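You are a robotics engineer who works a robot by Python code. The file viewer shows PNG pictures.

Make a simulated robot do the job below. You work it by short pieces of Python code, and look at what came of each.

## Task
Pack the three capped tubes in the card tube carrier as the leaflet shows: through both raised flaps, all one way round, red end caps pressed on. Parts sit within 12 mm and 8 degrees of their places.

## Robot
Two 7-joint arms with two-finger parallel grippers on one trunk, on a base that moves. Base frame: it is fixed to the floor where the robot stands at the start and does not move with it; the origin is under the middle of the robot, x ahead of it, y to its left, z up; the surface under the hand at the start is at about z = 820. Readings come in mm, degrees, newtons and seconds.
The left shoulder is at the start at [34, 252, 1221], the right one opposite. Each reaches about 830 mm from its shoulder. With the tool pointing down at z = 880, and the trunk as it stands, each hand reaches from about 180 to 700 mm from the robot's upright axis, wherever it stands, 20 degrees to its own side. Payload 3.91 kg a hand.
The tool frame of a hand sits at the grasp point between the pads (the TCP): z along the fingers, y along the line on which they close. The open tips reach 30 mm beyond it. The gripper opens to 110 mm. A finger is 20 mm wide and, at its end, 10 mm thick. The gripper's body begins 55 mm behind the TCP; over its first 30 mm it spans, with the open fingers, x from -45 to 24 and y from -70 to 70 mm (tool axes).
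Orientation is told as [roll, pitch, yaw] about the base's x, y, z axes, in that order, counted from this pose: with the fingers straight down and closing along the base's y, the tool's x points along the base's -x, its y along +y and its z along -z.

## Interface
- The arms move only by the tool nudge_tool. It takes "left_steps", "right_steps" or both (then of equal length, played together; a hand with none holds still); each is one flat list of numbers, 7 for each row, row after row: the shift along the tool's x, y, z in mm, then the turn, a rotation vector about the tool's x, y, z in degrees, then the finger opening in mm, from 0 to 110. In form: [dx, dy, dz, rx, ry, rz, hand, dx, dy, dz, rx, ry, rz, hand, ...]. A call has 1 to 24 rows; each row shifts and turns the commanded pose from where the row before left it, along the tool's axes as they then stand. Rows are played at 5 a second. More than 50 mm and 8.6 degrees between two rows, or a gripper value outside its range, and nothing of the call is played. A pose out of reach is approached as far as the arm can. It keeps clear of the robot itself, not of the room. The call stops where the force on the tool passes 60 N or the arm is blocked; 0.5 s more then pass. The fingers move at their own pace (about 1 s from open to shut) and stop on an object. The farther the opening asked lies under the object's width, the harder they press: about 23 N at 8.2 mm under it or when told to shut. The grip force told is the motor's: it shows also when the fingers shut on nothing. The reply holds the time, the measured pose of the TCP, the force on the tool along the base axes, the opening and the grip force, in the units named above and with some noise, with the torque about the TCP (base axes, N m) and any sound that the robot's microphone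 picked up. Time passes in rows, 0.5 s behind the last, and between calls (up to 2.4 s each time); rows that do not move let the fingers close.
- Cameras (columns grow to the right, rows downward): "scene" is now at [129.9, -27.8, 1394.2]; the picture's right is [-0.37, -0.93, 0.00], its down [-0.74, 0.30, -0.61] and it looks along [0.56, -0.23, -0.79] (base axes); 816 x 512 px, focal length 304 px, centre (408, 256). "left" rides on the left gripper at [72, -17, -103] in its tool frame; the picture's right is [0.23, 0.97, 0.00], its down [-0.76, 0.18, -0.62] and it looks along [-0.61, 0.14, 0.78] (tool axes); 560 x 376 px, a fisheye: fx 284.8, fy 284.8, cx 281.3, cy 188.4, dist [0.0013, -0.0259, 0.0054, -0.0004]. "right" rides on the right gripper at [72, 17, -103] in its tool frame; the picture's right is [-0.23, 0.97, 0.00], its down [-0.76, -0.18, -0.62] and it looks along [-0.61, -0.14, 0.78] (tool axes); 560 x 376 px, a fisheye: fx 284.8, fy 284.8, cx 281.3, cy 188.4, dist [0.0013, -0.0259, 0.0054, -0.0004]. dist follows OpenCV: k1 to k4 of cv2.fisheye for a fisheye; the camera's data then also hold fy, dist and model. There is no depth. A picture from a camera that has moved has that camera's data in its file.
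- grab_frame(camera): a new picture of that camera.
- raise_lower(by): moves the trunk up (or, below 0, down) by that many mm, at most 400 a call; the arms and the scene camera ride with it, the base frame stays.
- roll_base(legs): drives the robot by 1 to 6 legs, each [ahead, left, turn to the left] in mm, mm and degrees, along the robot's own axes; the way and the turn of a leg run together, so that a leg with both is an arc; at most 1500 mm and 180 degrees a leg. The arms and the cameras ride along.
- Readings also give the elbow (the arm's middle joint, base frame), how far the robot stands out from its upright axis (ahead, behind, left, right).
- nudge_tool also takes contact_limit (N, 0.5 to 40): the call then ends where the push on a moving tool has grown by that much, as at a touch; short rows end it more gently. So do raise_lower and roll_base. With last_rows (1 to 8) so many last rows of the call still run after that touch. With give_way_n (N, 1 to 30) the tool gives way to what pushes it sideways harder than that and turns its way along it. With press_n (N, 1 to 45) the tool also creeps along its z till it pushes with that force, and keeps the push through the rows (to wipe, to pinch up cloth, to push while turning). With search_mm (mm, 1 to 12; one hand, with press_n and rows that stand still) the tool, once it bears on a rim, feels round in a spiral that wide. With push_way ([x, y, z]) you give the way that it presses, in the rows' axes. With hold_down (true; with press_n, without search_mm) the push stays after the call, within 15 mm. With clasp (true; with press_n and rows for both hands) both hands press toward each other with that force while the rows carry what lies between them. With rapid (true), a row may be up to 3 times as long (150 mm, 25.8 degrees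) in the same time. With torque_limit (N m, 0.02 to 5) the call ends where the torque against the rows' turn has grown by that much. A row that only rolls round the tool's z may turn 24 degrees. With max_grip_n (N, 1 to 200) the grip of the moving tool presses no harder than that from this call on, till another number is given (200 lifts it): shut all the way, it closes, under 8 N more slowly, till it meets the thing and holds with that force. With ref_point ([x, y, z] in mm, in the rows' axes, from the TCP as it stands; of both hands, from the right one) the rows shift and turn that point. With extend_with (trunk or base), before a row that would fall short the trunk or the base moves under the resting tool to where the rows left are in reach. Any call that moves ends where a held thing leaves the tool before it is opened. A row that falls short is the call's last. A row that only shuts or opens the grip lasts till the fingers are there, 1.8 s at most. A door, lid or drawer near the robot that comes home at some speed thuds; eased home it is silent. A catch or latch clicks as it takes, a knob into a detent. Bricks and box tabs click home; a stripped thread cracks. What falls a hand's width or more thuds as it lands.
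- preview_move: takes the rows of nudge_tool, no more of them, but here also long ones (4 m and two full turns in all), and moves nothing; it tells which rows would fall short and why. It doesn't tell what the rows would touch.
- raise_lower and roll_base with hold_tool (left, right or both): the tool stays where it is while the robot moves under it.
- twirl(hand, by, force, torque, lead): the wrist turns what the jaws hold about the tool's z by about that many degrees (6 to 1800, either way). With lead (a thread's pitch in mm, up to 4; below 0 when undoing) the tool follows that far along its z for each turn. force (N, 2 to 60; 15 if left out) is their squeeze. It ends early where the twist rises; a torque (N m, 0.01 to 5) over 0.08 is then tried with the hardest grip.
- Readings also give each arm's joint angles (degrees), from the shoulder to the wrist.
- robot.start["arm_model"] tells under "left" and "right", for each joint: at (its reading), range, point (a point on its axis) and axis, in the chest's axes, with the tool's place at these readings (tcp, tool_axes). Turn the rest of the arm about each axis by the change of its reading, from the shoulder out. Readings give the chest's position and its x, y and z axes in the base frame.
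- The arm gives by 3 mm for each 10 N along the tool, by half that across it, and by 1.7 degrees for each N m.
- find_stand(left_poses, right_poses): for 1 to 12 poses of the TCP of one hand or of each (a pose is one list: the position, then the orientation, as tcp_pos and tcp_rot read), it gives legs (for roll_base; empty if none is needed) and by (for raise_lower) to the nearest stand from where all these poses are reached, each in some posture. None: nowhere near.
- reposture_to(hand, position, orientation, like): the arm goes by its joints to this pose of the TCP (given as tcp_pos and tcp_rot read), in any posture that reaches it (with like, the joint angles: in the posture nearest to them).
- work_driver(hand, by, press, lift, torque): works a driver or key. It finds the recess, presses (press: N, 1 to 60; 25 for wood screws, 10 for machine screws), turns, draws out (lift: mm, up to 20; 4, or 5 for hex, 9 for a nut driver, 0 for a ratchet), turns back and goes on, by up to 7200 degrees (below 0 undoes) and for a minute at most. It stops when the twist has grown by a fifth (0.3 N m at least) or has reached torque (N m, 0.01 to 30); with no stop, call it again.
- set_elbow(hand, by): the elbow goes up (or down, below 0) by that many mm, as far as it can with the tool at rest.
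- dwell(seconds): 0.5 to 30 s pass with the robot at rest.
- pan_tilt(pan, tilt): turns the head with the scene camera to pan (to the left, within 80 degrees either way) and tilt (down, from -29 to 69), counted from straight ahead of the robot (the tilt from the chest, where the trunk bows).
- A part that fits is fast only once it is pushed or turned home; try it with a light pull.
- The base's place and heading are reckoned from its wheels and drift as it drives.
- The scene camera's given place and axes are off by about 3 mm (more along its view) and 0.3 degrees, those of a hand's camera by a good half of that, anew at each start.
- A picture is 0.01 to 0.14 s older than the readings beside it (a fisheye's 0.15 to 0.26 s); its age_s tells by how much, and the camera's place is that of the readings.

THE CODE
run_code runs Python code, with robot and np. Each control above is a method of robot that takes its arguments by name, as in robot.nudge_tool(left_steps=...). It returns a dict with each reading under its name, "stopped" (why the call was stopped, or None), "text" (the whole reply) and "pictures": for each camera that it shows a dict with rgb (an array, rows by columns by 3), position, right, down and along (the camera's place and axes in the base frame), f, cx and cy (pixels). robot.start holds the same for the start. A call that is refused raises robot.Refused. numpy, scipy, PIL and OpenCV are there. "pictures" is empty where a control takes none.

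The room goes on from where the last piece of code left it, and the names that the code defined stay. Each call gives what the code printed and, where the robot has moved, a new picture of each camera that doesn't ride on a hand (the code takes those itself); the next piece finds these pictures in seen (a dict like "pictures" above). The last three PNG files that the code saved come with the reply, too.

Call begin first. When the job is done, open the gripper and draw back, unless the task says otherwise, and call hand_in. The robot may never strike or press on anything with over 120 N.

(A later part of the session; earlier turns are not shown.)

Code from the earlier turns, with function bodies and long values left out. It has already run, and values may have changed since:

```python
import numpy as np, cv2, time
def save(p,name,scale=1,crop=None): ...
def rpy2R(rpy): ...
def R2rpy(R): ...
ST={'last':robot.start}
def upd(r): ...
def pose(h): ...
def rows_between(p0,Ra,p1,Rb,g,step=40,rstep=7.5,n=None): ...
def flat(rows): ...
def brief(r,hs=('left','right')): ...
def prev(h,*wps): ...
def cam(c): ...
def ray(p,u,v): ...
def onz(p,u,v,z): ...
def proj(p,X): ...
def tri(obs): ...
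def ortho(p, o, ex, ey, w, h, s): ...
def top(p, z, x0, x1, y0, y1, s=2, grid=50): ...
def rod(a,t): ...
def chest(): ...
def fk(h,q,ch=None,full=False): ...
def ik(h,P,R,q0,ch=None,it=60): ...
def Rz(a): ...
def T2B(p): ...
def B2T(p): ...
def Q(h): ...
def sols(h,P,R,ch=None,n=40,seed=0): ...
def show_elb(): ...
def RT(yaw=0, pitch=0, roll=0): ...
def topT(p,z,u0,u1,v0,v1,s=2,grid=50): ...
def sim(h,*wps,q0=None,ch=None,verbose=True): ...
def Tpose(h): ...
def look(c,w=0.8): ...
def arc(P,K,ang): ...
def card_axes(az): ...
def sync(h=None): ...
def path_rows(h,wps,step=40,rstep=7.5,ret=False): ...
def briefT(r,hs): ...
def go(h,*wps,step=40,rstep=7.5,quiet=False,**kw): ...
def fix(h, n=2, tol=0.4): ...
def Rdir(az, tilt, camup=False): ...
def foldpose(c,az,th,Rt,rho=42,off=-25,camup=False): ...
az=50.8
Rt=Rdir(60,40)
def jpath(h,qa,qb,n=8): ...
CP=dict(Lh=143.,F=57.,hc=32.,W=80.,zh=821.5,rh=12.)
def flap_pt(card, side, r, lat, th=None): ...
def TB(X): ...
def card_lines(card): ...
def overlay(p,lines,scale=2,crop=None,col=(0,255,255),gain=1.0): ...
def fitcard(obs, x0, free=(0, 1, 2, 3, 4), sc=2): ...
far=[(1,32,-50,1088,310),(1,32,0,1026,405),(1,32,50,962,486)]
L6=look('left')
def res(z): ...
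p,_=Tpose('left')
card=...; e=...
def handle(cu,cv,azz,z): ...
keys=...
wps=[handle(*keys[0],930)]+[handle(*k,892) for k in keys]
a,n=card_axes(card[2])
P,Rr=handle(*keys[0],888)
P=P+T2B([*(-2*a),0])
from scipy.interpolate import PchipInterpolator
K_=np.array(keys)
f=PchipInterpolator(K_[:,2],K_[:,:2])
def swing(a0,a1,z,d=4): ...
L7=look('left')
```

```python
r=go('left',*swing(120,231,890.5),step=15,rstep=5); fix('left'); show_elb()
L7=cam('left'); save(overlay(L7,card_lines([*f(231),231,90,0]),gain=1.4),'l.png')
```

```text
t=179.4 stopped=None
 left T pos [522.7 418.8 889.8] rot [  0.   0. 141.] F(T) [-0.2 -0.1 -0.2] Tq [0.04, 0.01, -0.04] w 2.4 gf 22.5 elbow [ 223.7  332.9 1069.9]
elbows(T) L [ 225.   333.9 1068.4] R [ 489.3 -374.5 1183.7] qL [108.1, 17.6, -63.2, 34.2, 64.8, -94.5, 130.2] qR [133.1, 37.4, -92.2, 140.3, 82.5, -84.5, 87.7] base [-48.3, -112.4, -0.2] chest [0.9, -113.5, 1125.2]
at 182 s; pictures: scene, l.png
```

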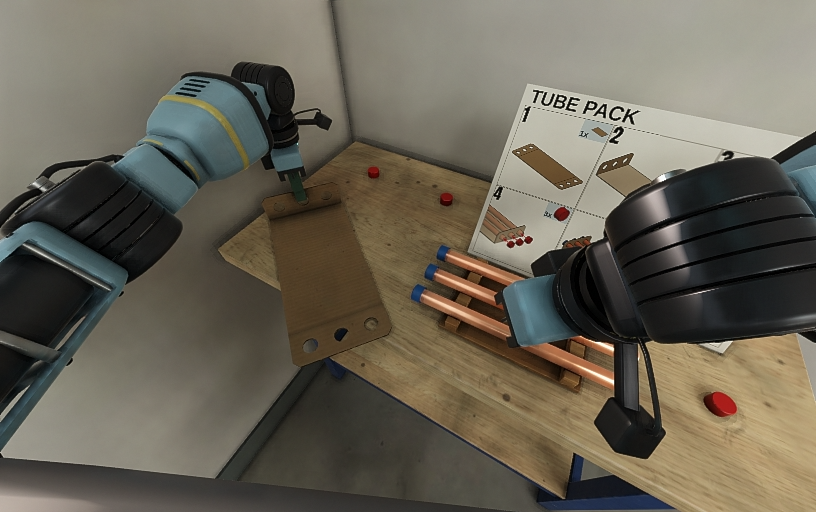

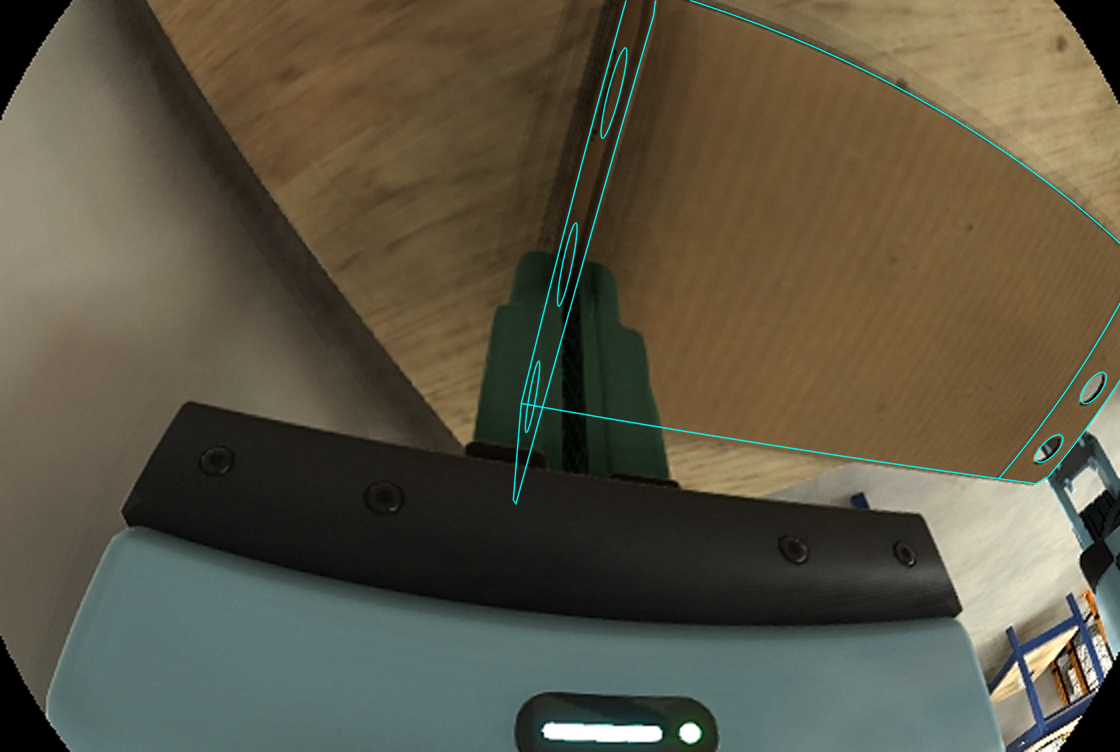

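```python
go('left',handle(430,305,231,888),step=2); go('left',(None,None,24)); upd(robot.dwell(seconds=.5))
go('left',handle(430,305,231,930),step=10)
c=np.array([430,305.]);az=51;a,n=card_axes(az);H=c-25*a
go('left',(T2B([*H,930]),RT(141),60),(T2B([*H,866]),RT(141),60),step=15); fix('left')
card=np.array([430,305,51,0,90.])
L8=cam('left'); save(overlay(L8,card_lines(card),gain=1.4),'l.png')
```

```text
t=182.7 stopped=None
 left T pos [521.4 418.2 890.3] rot [ -0.1  -0.1 140.9] F(T) [ 0.3 -0.9 -0.2] Tq [-0.06, -0.04, -0.01] w 2.4 gf 22.9 elbow [ 226.9  335.9 1069.5]
t=183.2 stopped=None
 left T pos [519.9 419.4 888. ] rot [ -0.1  -0.1 140.9] F(T) [ 0.2 -0.4 -0.1] Tq [0.0, 0.02, -0.01] w 23.7 gf 0.0 elbow [ 223.2  335.7 1069.3]
t=185.2 stopped=None
 left T pos [520.8 418.6 929.7] rot [ -0.1  -0.1 140.9] F(T) [-0.2 -0.3  0.8] Tq [-0.01, 0.02, 0.01] w 23.7 gf 0.1 elbow [ 225.8  337.2 1086.3]
t=189.0 stopped=None
 left T pos [412.4 286.4 866. ] rot [  0.   -0.1 140.9] F(T) [ 0.   0.4 -1.3] Tq [0.01, 0.02, 0.01] w 59.5 gf 0.0 elbow [ 131.2  403.8 1014.4]
at 192 s; pictures: scene, l.png
```

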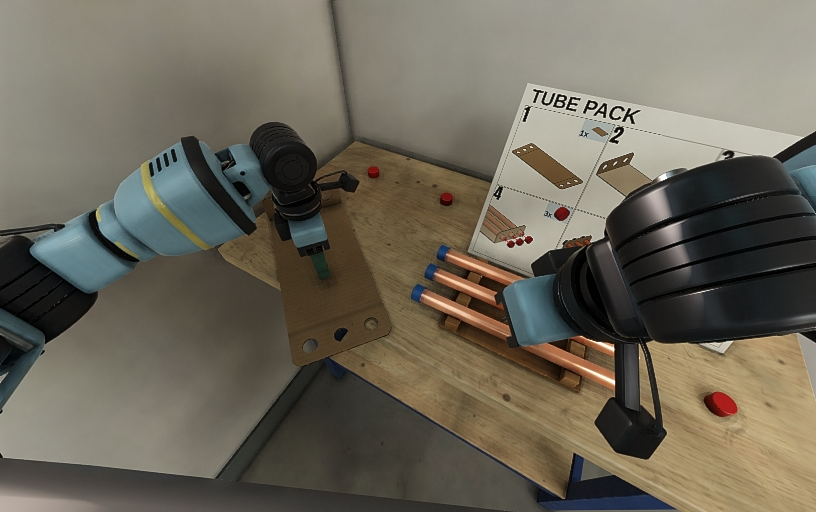

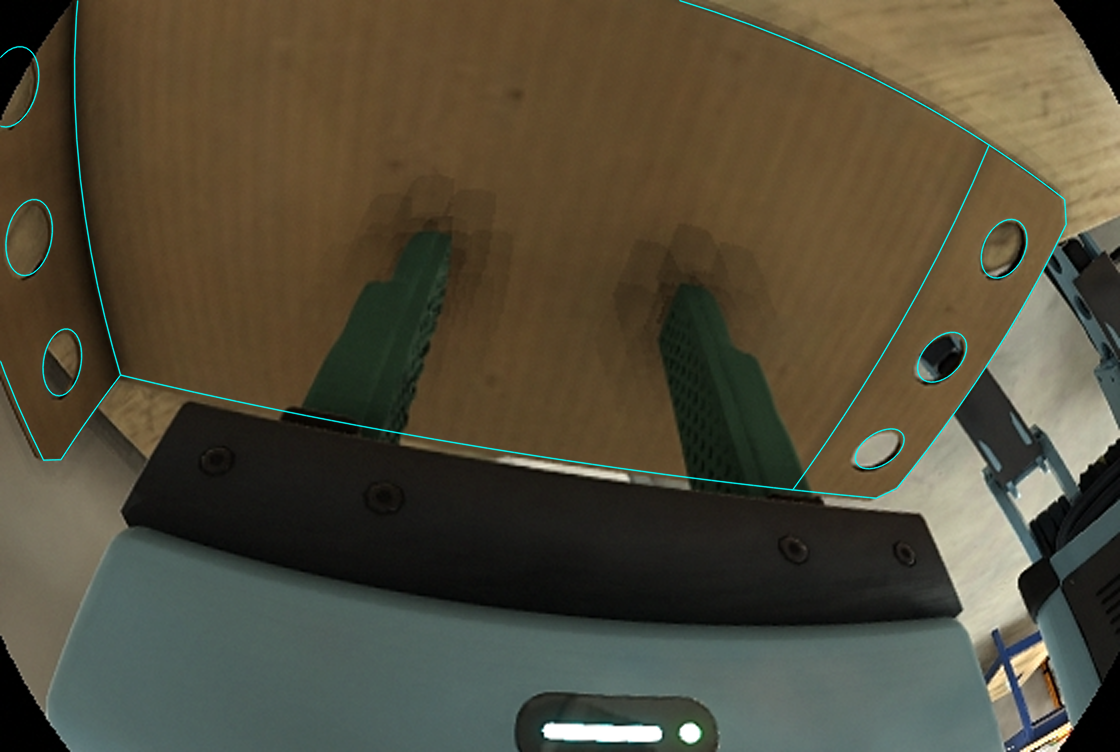

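```python
go('left',(T2B([*H,850]),RT(141)),step=1.5,contact_limit=3)
r=upd(robot.nudge_tool(left_steps=[0,0,0,0,0,0,60]*6,press_n=14,hold_down=True)); briefT(r,('left',))
ce=c-1.7*a
go('right',(T2B([275,110,885]),Rt),step=25,rstep=6)
go('right',(foldpose(ce,az,-25,Rt)+T2B([-20,-35,0]),Rt),step=12); fix('right')
go('right',(foldpose(ce,az,-25,Rt),Rt),step=6,contact_limit=6)
for th in (-10,5,20,35,50,65,80,95,108,119,128):
    r=go('right',(foldpose(ce,az,th,Rt),Rt),step=4,contact_limit=8,quiet=th<100)
    if r['stopped']: break
briefT(r,('left',))
La=look('left'); save(La,'l0.png',2)
for th in (110,95,80,65):
    r=go('right',(foldpose(ce,az,th,Rt),Rt),step=4,quiet=True)
card=np.array([430,305,51,90,90.])
L9=look('left'); R9=cam('right'); save(overlay(L9,card_lines(card),gain=1.4),'l.png');save(overlay(R9,card_lines(card),gain=1.4),'r.png')
```

```text
t=194.4 stopped=stopped in row 10 (left hand): the force on the tool changed by as much as was asked; the commanded pose now lies on the row's line, as far along as the tool got
 left T pos [414.3 284.2 853.3] rot [  0.7   0.3 140.9] F(T) [0.3 1.3 1.3] Tq [0.04, -0.06, 0.0] w 59.6 gf 0.1 elbow [ 133.1  405.  1011.9]
t=196.3 stopped=None
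 left T pos [413.3 285.  852.3] rot [  0.2   0.3 141. ] F(T) [-0.   1.5 13.2] Tq [0.15, -0.12, -0.02] w 59.1 gf 0.2 elbow [ 132.5  400.7 1010.8]
t=198.8 stopped=None
 right T pos [274.8 111.4 883.8] rot [  0.  -50.2  60. ] F(T) [ 1.  -1.3  0.5] Tq [0.05, 0.03, -0.01] w 0.1 gf 17.5 elbow [ 458.  -161.3 1095.2]
t=200.4 stopped=None
 right T pos [259.6 117.9 815.4] rot [  0.1 -50.2  60. ] F(T) [-0.2 -0.4  0.7] Tq [-0.02, 0.03, -0.01] w 0.1 gf 16.7 elbow [ 441.5 -148.  1045.5]
t=205.3 stopped=None
 right T pos [281.3 153.6 814.7] rot [  0.  -49.5  60.1] F(T) [-0.6  0.6  0.4] Tq [0.03, -0.01, -0.03] w 0.1 gf 16.9 elbow [ 439.5 -146.5 1054.6]
t=214.5 stopped=None
 right T pos [312.3 193.2 873.5] rot [ -0.1 -49.4  60.2] F(T) [-1.6 -1.5 -0.4] Tq [-0.03, 0.0, 0.02] w 0.1 gf 16.9 elbow [ 447.3 -143.5 1094.8]
t=215.5 stopped=None
 right T pos [317.1 199.  870.8] rot [  0.  -49.5  60.2] F(T) [-2.  -0.6  2.1] Tq [0.03, -0.03, 0.06] w 0.1 gf 16.9 elbow [ 444.7 -141.2 1093.9]
t=216.3 stopped=None
 right T pos [320.3 201.5 867.4] rot [ -0.1 -49.5  60.2] F(T) [-1.9 -0.7  2.9] Tq [0.03, 0.0, 0.0] w 0.1 gf 17.2 elbow [ 442.8 -136.6 1092.2]
t=216.3 stopped=None
 left T pos [414.  284.8 852.3] rot [  0.1   0.4 140.9] F(T) [ 0.8  1.2 14.3] Tq [0.14, -0.13, -0.06] w 59.3 gf 0.2 elbow [ 134.9  402.4 1005.8]
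at 222 s; pictures: scene, l0.png, l.png, r.png
```

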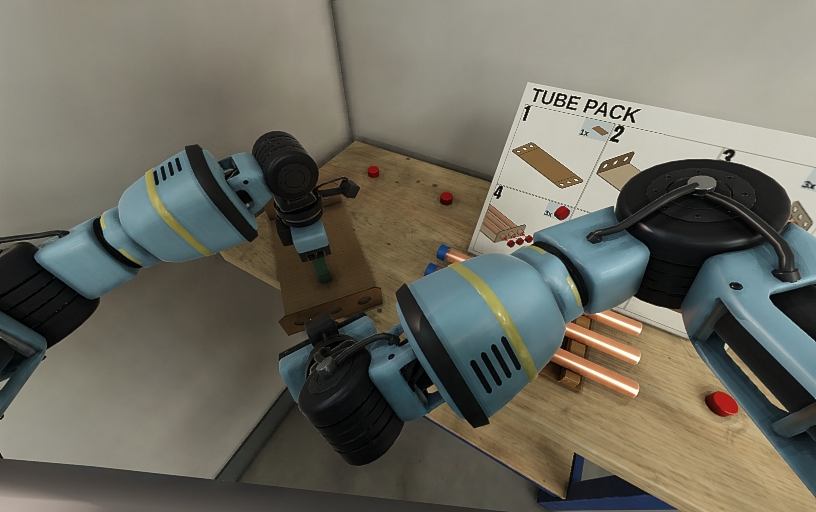

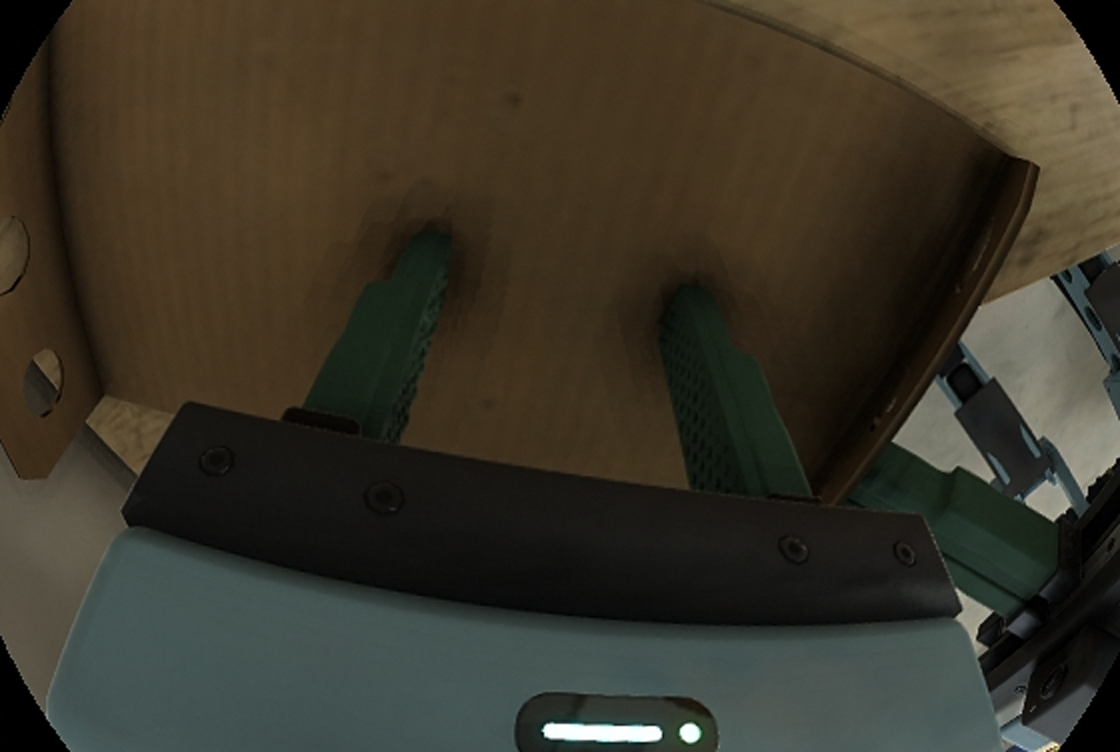

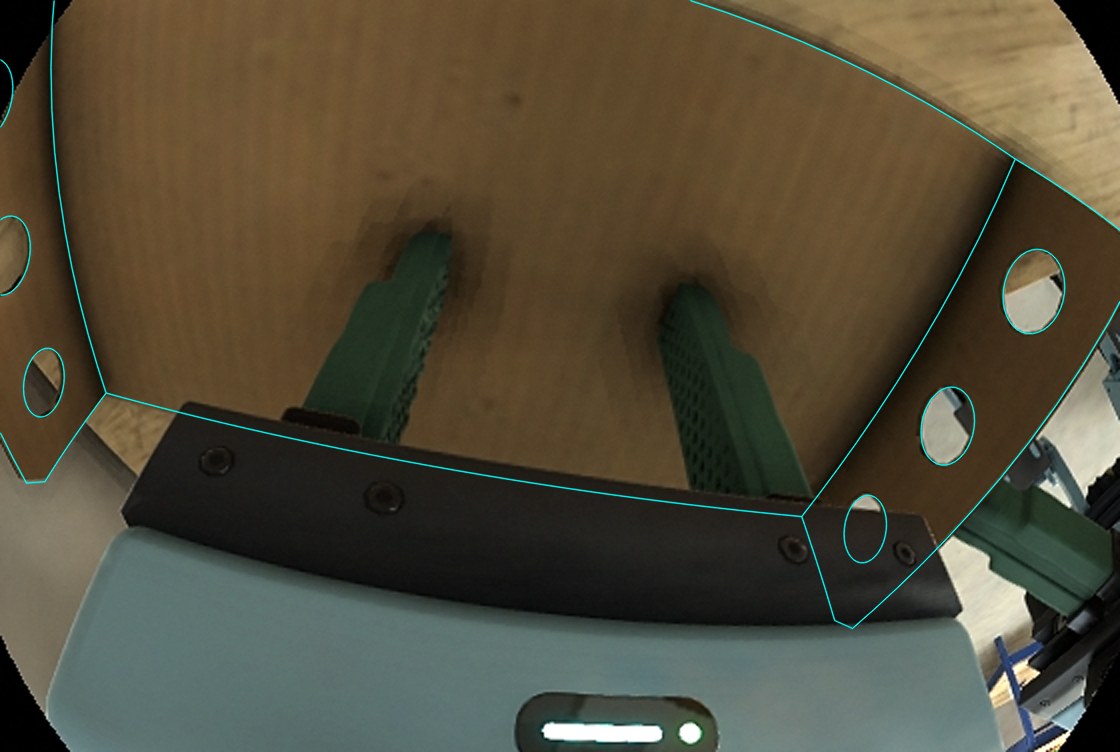

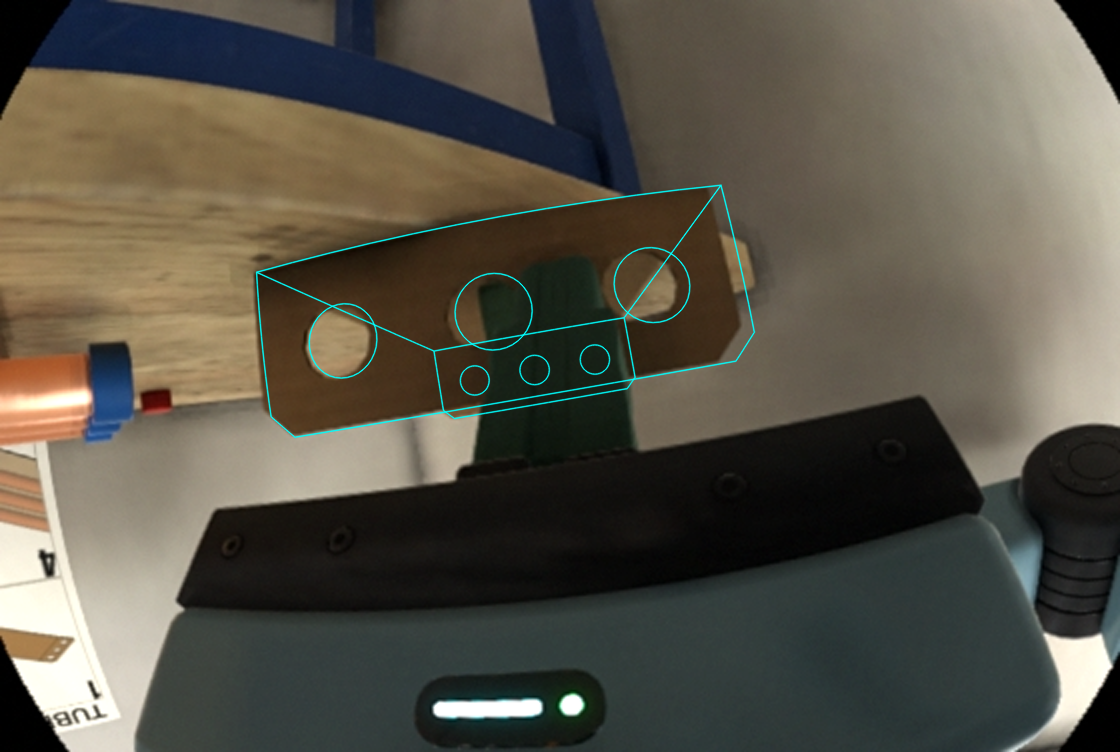

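```python
go('right',(T2B([275,120,890]),Rt),(T2B([380,-70,990]),Rdir(40,70)),step=20,rstep=5)
sync('left'); p,_=Tpose('left')
go('left',(T2B([p[0],p[1],890]),RT(141),30),step=10); upd(robot.dwell(seconds=.6)); sync(); print(Q('left'))
c2=np.array([420,290.]);az2=70;a2,n2=card_axes(az2)
for lat in (50,0,-50):
    print('lane',lat)
    E=c2-145.5*a2+lat*n2
    wps=[(T2B([437,-14,930]),RT(-90)),(T2B([437,-14,870]),RT(-90)),(T2B([437,-14,950]),RT(-90)),(T2B([350,-40,950]),RT(-10)),(T2B([*(E-245*a2),950]),RT(70)),(T2B([*(E-245*a2),870]),RT(70)),(T2B([*(E-20*a2),870]),RT(70))]
    sim('right',*wps); prev('right',*wps)
```

```text
t=225.1 stopped=None
 right T pos [380.9 -68.4 992.6] rot [ -0.3 -19.8  40. ] F(T) [-0.1  0.6 -0.3] Tq [-0.01, 0.03, 0.02] w 0.1 gf 17.4 elbow [ 486.9 -375.3 1186.3]
t=226.3 stopped=None
 left T pos [414.8 285.8 881.5] rot [  0.2  -0.4 141.4] F(T) [-0.4  0.6 -0.7] Tq [-0.02, 0.05, 0.0] w 30.5 gf 0.1 elbow [ 134.6  403.2 1023.6]
[  96.3   36.2  -66.6   93.7   72.9 -101.1  169.6]
lane 50
FAIL [  85.2   21.2  -52.1  103.1   64.2 -113.   170. ] elbow [ 458.8 -303.5  961.5] wrist [ 493.   -25.9 1092.2] elbow vmax -303
FAIL [  74.    18.7  -49.2  105.3   52.2 -113.   170. ] elbow [ 423.6 -304.8  908.8] wrist [ 470.5  -26.6 1034.1] elbow vmax -305
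FAIL [  89.8   21.8  -53.7  101.6   68.6 -113.   170. ] elbow [ 469.7 -301.9  983.9] wrist [ 500.2  -23.8 1114.2] elbow vmax -302
FAIL [  99.1   22.1  -67.5  126.7   84.  -112.4  133.9] elbow [ 484.5 -293.5 1025.9] wrist [ 350.   -40.2 1140. ] elbow vmax -294
ok [  99.2   29.9  -67.2  137.7   88.1 -110.8   58.2] elbow [ 487.7 -338.4 1031.9] wrist [ 333.3  -94.  1140. ] elbow vmax -298
ok [  90.3   32.7  -76.   136.6   72.2 -105.4   52.6] elbow [ 470.4 -360.9  987.5] wrist [ 333.4  -94.  1060.1] elbow vmax -350
ok [ 99.2   2.8 -76.9  85.6  69.8 -99.9  32.8] elbow [ 450.5 -185.6 1017.3] wrist [ 410.3  117.4 1060. ] elbow vmax -186
right hand would fall short: row 7 (row 7: joint 3, 7 at its end (1 is at the shoulder); short by 42.0 mm and 1.0 degrees; another posture of the arm reaches the last pose; with extend_with the robot looks for a place from which the rows are in reach)
lane 0
FAIL [  85.2   21.2  -52.1  103.1   64.2 -113.   170. ] elbow [ 458.8 -303.5  961.5] wrist [ 493.   -25.9 1092.2] elbow vmax -303
FAIL [  74.    18.7  -49.2  105.3   52.2 -113.   170. ] elbow [ 423.6 -304.8  908.8] wrist [ 470.5  -26.6 1034.1] elbow vmax -305
FAIL [  89.8   21.8  -53.7  101.6   68.6 -113.   170. ] elbow [ 469.7 -301.9  983.9] wrist [ 500.2  -23.8 1114.2] elbow vmax -302
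FAIL [  99.1   22.1  -67.5  126.7   84.  -112.4  133.9] elbow [ 484.5 -293.5 1025.9] wrist [ 350.   -40.2 1140. ] elbow vmax -294
ok [  99.7   20.9  -69.9  139.6   88.4 -111.6   69.4] elbow [ 484.1 -285.8 1027.6] wrist [ 286.4  -77.  1140. ] elbow vmax -286
ok [  91.2   24.5  -80.3  138.5   71.7 -106.7   63.2] elbow [ 469.  -312.8  980.9] wrist [ 286.4  -76.9 1060.1] elbow vmax -299
ok [ 99.4  -1.8 -79.2  87.1  70.2 -99.8  39.4] elbow [ 437.7 -162.  1017.7] wrist [ 363.4  134.5 1060. ] elbow vmax -162
right hand would fall short: row 7 (row 7: joint 3, 7 at its end (1 is at the shoulder); short by 42.0 mm and 1.0 degrees; another posture of the arm reaches the last pose; with extend_with the robot looks for a place from which the rows are in reach)
lane -50
FAIL [  85.2   21.2  -52.1  103.1   64.2 -113.   170. ] elbow [ 458.8 -303.5  961.5] wrist [ 493.   -25.9 1092.2] elbow vmax -303
FAIL [  74.    18.7  -49.2  105.3   52.2 -113.   170. ] elbow [ 423.6 -304.8  908.8] wrist [ 470.5  -26.6 1034.1] elbow vmax -305
FAIL [  89.8   21.8  -53.7  101.6   68.6 -113.   170. ] elbow [ 469.7 -301.9  983.9] wrist [ 500.2  -23.8 1114.2] elbow vmax -302
FAIL [  99.1   22.1  -67.5  126.7   84.  -112.4  133.9] elbow [ 484.5 -293.5 1025.9] wrist [ 350.   -40.2 1140. ] elbow vmax -294
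ok [ 100.3   11.   -73.   139.8   88.3 -112.    79.8] elbow [ 471.  -229.3 1025.8] wrist [ 239.5  -60.1 1140.1] elbow vmax -229
ok [  92.4   15.2  -84.9  138.6   71.5 -107.1   73.5] elbow [ 460.7 -259.1  978.8] wrist [ 239.4  -59.9 1060.1] elbow vmax -244
ok [ 99.9  -7.  -81.7  87.2  71.  -99.2  45.4] elbow [ 421.3 -136.  1020.8] wrist [ 316.4  151.6 1060. ] elbow vmax -136
right hand would fall short: row 7 (row 7: joint 3, 7 at its end (1 is at the shoulder); short by 42.0 mm and 1.0 degrees; another posture of the arm reaches the last pose; with extend_with the robot looks for a place from which the rows are in reach)
at 227 s; pictures: scene
```

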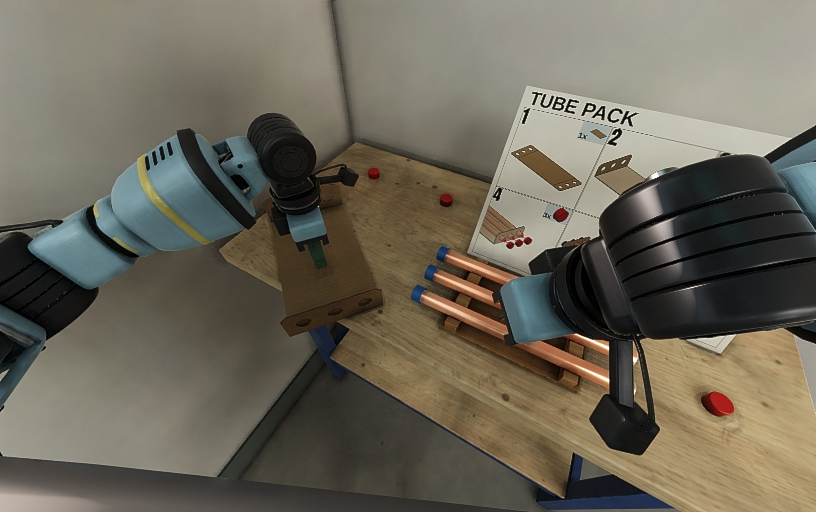

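```python
for lat in (50,-50):
    E=c2-145.5*a2+lat*n2
    wps=[(T2B([437,-14,930]),RT(90)),(T2B([437,-14,870]),RT(90)),(T2B([437,-14,950]),RT(90)),(T2B([350,-40,950]),RT(170)),(T2B([*(E-245*a2),950]),RT(250)),(T2B([*(E-245*a2),870]),RT(250)),(T2B([*(E-20*a2),870]),RT(250))]
    sim('right',*wps); prev('right',*wps)
wl=[(T2B([415,286,930]),RT(141)),handle(430,305,231,930),handle(430,305,231,888),handle(420,290,250,890)]
sim('left',*wl)
go('left',*wl[:2],step=15); fix('left')
go('left',wl[2],step=6,contact_limit=4)
go('left',(None,None,0)); upd(robot.dwell(seconds=.5)); briefT(ST['last'],('left',))
go('left',handle(430,305,231,890),handle(425,296,240,890),handle(420,290,250,890),step=8,rstep=3); fix('left')
go('left',handle(420,290,250,888),step=2); go('left',(None,None,24)); upd(robot.dwell(seconds=.5))
go('left',handle(420,290,250,930),step=10)
card=np.array([420,290,70,90,90.])
L9=look('left'); save(overlay(L9,card_lines(card),gain=1.4),'l.png')
```

```text
ok [124.2  27.1 -96.8 110.6  93.5 -84.4  17.1] elbow [ 498.3 -315.1 1148.4] wrist [ 436.9  -13.9 1120. ] elbow vmax -315
ok [ 118.8   26.4 -101.   109.6   86.7  -79.7   17.5] elbow [ 499.3 -310.8 1116.8] wrist [ 436.9  -13.9 1060. ] elbow vmax -311
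ok [126.   27.2 -95.4 110.5  95.8 -85.9  16.9] elbow [ 497.3 -316.  1158.9] wrist [ 436.9  -13.9 1140. ] elbow vmax -314
ok [124.8  26.3 -92.5 126.7  95.  -86.9 -45.8] elbow [ 497.6 -310.7 1154.2] wrist [ 349.9  -40.1 1140. ] elbow vmax -311
ok [ 123.2   34.   -90.2  137.8   94.5  -88.7 -122.2] elbow [ 497.6 -355.3 1144.7] wrist [ 333.2  -94.1 1140. ] elbow vmax -315
ok [ 114.5   33.5  -99.5  136.7   79.3  -84.4 -122. ] elbow [ 497.8 -352.9 1095.4] wrist [ 333.3  -94.1 1060.1] elbow vmax -353
ok [ 114.2    3.8  -95.3   85.6   86.3  -84.2 -143.8] elbow [ 466.6 -184.3 1093.2] wrist [ 410.2  117.3 1060. ] elbow vmax -184
every row is in reach
ok [124.2  27.1 -96.8 110.6  93.5 -84.4  17.1] elbow [ 498.3 -315.1 1148.4] wrist [ 436.9  -13.9 1120. ] elbow vmax -315
ok [ 118.8   26.4 -101.   109.6   86.7  -79.7   17.5] elbow [ 499.3 -310.8 1116.8] wrist [ 436.9  -13.9 1060. ] elbow vmax -311
ok [126.   27.2 -95.4 110.5  95.8 -85.9  16.9] elbow [ 497.3 -316.  1158.9] wrist [ 436.9  -13.9 1140. ] elbow vmax -314
ok [124.8  26.3 -92.5 126.7  95.  -86.9 -45.8] elbow [ 497.6 -310.7 1154.2] wrist [ 349.9  -40.1 1140. ] elbow vmax -311
ok [ 123.5   14.6  -89.1  139.8   95.   -87.5 -100.8] elbow [ 487.7 -243.3 1150.6] wrist [ 239.4  -60.2 1140. ] elbow vmax -243
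ok [ 115.6   13.9 -101.6  138.6   79.   -83.9 -100.4] elbow [ 487.4 -239.6 1098.3] wrist [ 239.3  -60.  1060.1] elbow vmax -240
ok [ 115.1   -6.8  -97.1   87.2   87.1  -83.2 -131.5] elbow [ 435.3 -130.7 1097.9] wrist [ 316.2  151.5 1060. ] elbow vmax -131
every row is in reach
ok [ 100.4   36.2  -64.3   94.3   76.3 -105.5  170. ] elbow [ 140.2  405.  1044.9] wrist [ 415.  286. 1120.] elbow vmax 405
ok [112.1  18.2 -67.8  34.4  69.9 -96.3 130.9] elbow [ 224.7  336.5 1096.3] wrist [ 521.5  418.  1120. ] elbow vmax 401
ok [108.6  17.7 -68.3  33.2  69.3 -92.3 130.3] elbow [ 224.7  333.2 1076.3] wrist [ 521.5  418.  1078. ] elbow vmax 336
ok [103.2  31.6 -65.5  58.   70.3 -96.7 158.4] elbow [ 164.3  390.  1054.4] wrist [ 469.7  426.7 1080. ] elbow vmax 390
t=230.6 stopped=None
 left T pos [520.7 416.1 930.1] rot [  0.4  -0.  140.7] F(T) [-0.1  0.3 -0.5] Tq [0.01, -0.01, 0.0] w 30.5 gf 0.0 elbow [ 226.8  338.6 1091.5]
t=235.6 stopped=None
 left T pos [521.  416.9 889.3] rot [ -0.1  -0.1 141. ] F(T) [ 0.3 -0.3 -0.1] Tq [0.0, 0.0, 0.02] w 30.5 gf 0.0 elbow [ 225.3  338.2 1069.6]
t=236.1 stopped=None
 left T pos [521.  416.9 889.2] rot [ -0.1  -0.1 141. ] F(T) [-0.2  0.6  0.6] Tq [-0.02, 0.04, -0.02] w 2.5 gf 23.1 elbow [ 225.3  338.2 1069.6]
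t=236.7 stopped=None
 left T pos [521.  416.9 889.3] rot [ -0.1  -0.1 141. ] F(T) [-0.3  0.2 -0.2] Tq [-0.02, 0.04, -0.01] w 2.5 gf 23.1 elbow [ 224.8  337.9 1078. ]
t=238.8 stopped=None
 left T pos [468.4 426.9 889.4] rot [  0.   -0.1 159.9] F(T) [ 0.2 -0.4  0.9] Tq [-0.04, 0.02, 0.02] w 2.6 gf 23.3 elbow [ 164.8  390.4 1053.4]
t=242.2 stopped=None
 left T pos [469.8 428.8 888.2] rot [ -0.1  -0.1 160.3] F(T) [0.2 0.4 2.1] Tq [0.16, 0.15, 0.0] w 2.6 gf 23.3 elbow [ 162.3  388.8 1052.2]
t=242.8 stopped=None
 left T pos [469.3 427.2 888.3] rot [  0.1   0.2 160.2] F(T) [0.1 0.  0.1] Tq [-0.02, 0.01, 0.01] w 23.6 gf 0.1 elbow [ 163.3  390.5 1050.8]
t=244.7 stopped=None
 left T pos [469.3 428.1 931.4] rot [  0.1   0.3 160.2] F(T) [-0.1  0.5  0.1] Tq [-0.01, 0.01, 0.01] w 23.6 gf 0.0 elbow [ 164.1  396.5 1071.6]
at 246 s; pictures: scene, l.png
```

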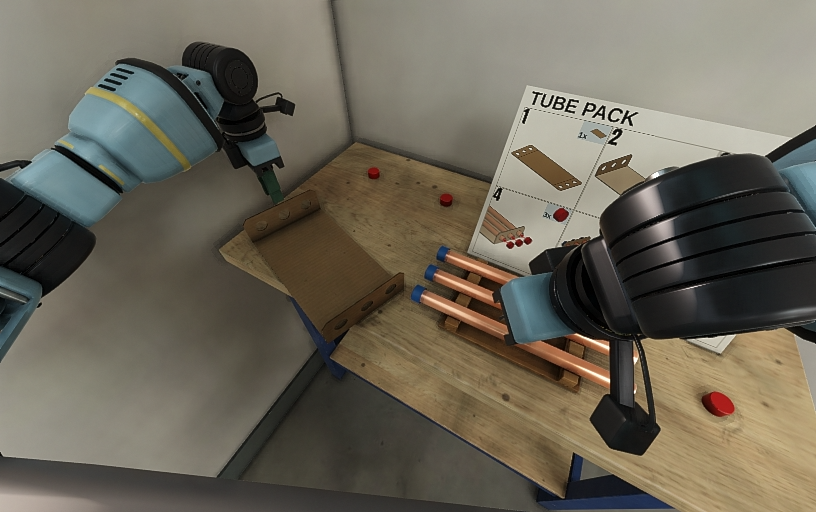

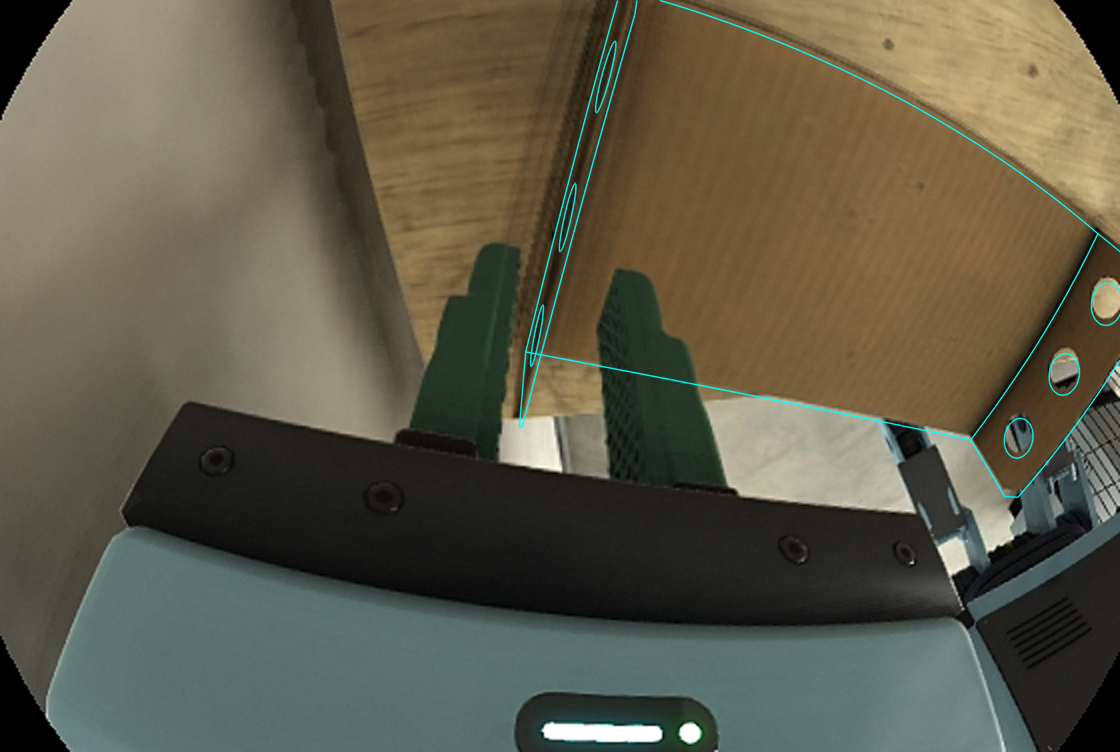

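```python
wl=[(T2B([440,340,940]),RT(90)),(T2B([430,280,940]),RT(0)),(T2B([440,250,940]),RT(-20))]
sim('left',*wl)
go('left',*wl,step=20,rstep=7.5); fix('left')
L10=cam('left'); save(topT(L10,850,330,600,0,260,4,20),'t.png')
go('right',(T2B([437,-40,950]),RT(90),40),step=20); fix('right')
R10=cam('right'); save(topT(R10,850,380,600,-200,120,4,20),'t2.png'); save(R10,'r.png',2)
```

```text
ok [ 106.1   36.4  -68.4   82.4   78.1 -102.6  108.8] elbow [ 145.4  409.2 1069. ] wrist [ 440.  340. 1130.] elbow vmax 409
ok [ 108.    35.1  -72.9   91.1   81.6 -101.1   29.9] elbow [ 153.1  404.9 1075. ] wrist [ 429.9  280.  1130. ] elbow vmax 409
ok [ 108.8   31.3  -74.2   90.6   81.8 -100.8   13.3] elbow [ 170.9  391.5 1076.7] wrist [ 440.  250. 1130.] elbow vmax 398
t=251.6 stopped=None
 left T pos [439.7 250.5 940.2] rot [  0.2  -0.1 -19.6] F(T) [-0.2 -0.4  0.6] Tq [0.0, -0.01, -0.01] w 23.6 gf 0.0 elbow [ 170.7  390.8 1076.2]
t=256.5 stopped=None
 right T pos [436.6 -40.1 951.5] rot [ 0.3  0.1 89.9] F(T) [ 0.4 -0.6  1.1] Tq [0.0, -0.01, -0.02] w 40.2 gf 0.0 elbow [ 498.4 -341.1 1156.4]
at 259 s; pictures: scene, t.png, t2.png, r.png
```

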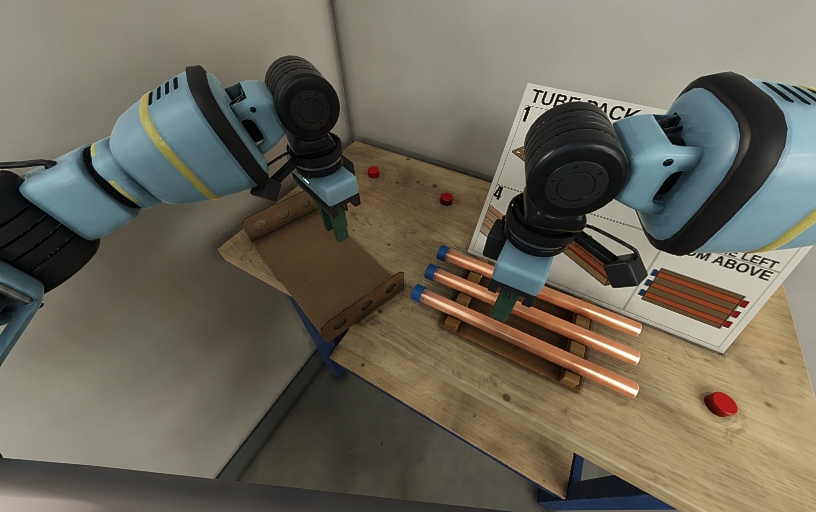

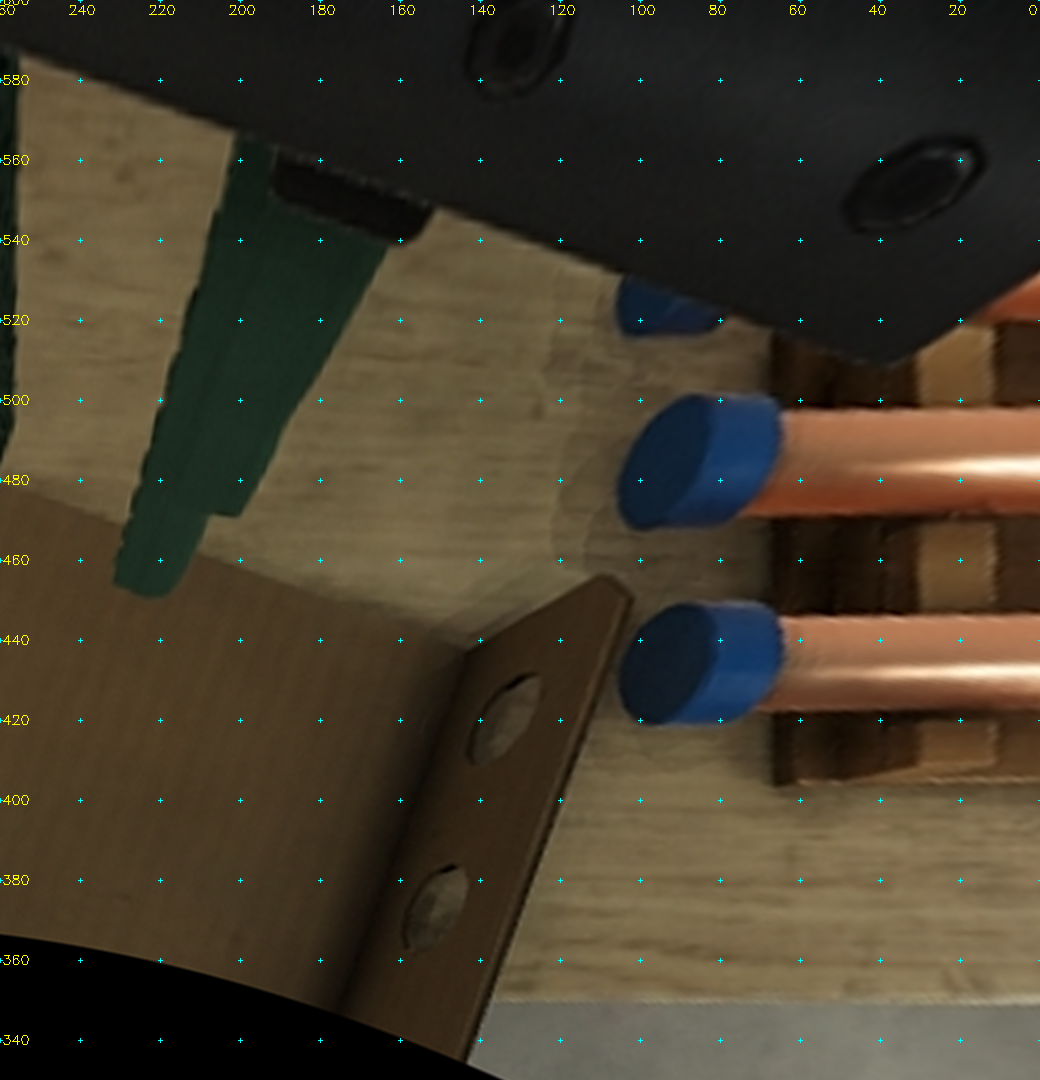

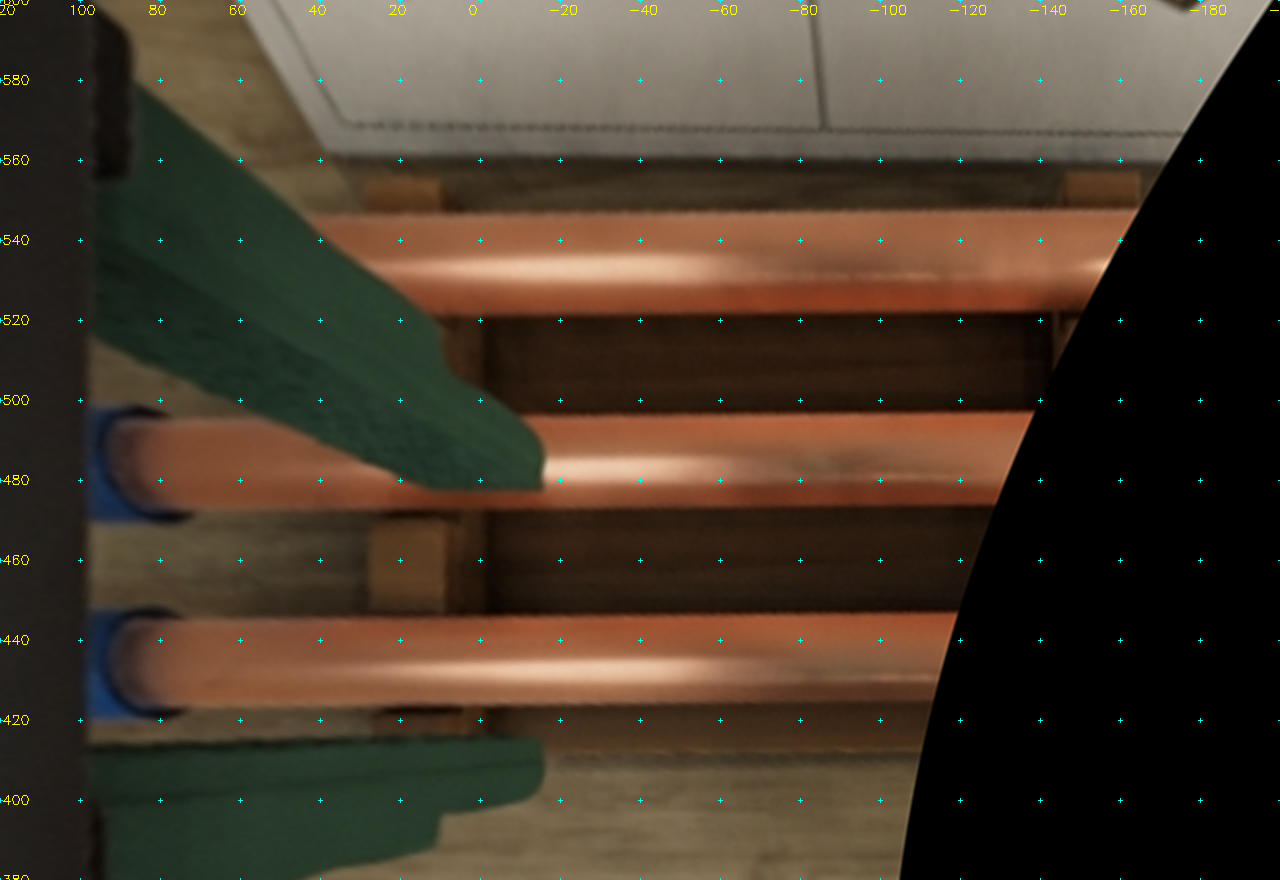

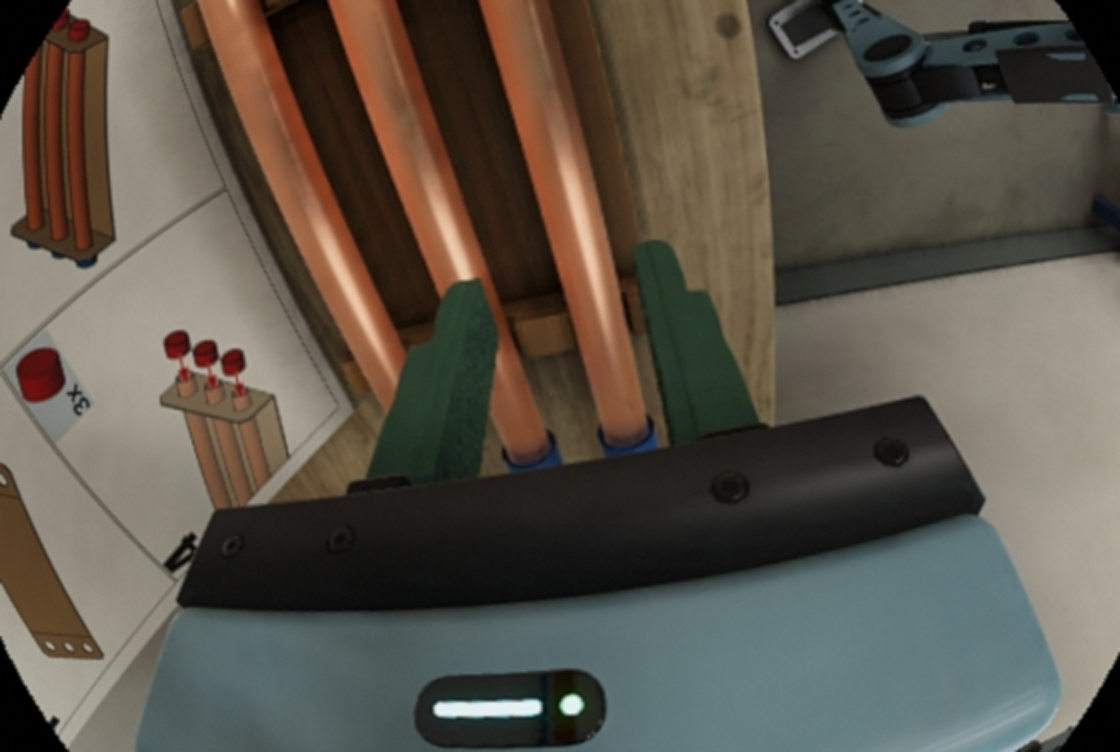

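```python
go('right',(T2B([435,-16,900]),RT(90.4),34),step=15); fix('right')
go('right',(T2B([435,-16,866]),RT(90.4),34),step=4,contact_limit=4); fix('right')
r=upd(robot.dwell(seconds=3)); briefT(r,('right',)); F0=np.array(r['right_wrist_force']);T0=np.array(r['right_ft_torque'])
go('right',(None,None,0)); r=upd(robot.dwell(seconds=2)); briefT(r,('right',))
Rg=cam('right'); save(Rg,'r0.png',2); Pg=pose('right')
go('right',(T2B([435,-16,900]),RT(90.4)),step=5); r=upd(robot.dwell(seconds=4)); briefT(r,('right',))
Rg2=cam('right'); save(Rg2,'r.png',2)
```

```text
t=260.6 stopped=None
 right T pos [435.5 -15.4 899. ] rot [ 0.3  0.2 90.4] F(T) [ 0.2 -0.4 -0.1] Tq [0.03, 0.0, -0.02] w 34.2 gf 0.2 elbow [ 500.9 -316.3 1123.3]
t=265.7 stopped=None
 right T pos [436.8 -15.  866. ] rot [-0.2 -0.1 90.4] F(T) [-0.6 -0.8 -0.2] Tq [0.01, 0.01, 0.04] w 34.2 gf 0.0 elbow [ 499.2 -314.8 1107.5]
t=271.5 stopped=None
 right T pos [433.5 -15.7 866.3] rot [-0.2 -0.1 90.4] F(T) [ 0.5 -0.1  0.3] Tq [-0.02, 0.03, 0.02] w 34.2 gf 0.0 elbow [ 499.  -313.2 1110.4]
t=272.1 stopped=None
 right T pos [433.6 -15.8 866.4] rot [-0.2 -0.1 90.4] F(T) [-0.1 -0.4 -0.8] Tq [0.01, 0.0, 0.01] w 21.0 gf 23.5 elbow [ 499.  -313.2 1110.4]
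t=274.1 stopped=None
 right T pos [433.6 -15.8 866.4] rot [-0.2 -0.1 90.4] F(T) [ 0.4 -0.5 -0.2] Tq [-0.02, -0.03, -0.01] w 21.0 gf 22.8 elbow [ 499.  -313.2 1110.4]
t=275.9 stopped=None
 right T pos [433.6 -16.2 901.8] rot [-0.4  0.2 90.2] F(T) [-0.5  0.2 -1.6] Tq [0.04, -0.05, 0.03] w 21.0 gf 22.9 elbow [ 501.2 -315.2 1124.6]
t=279.9 stopped=None
 right T pos [433.5 -16.3 901.5] rot [-0.4  0.2 90.2] F(T) [ 0.4 -0.6 -1.4] Tq [0.09, -0.05, 0.01] w 21.0 gf 23.1 elbow [ 501.2 -315.2 1124.6]
at 280 s; pictures: scene, r0.png, r.png
```

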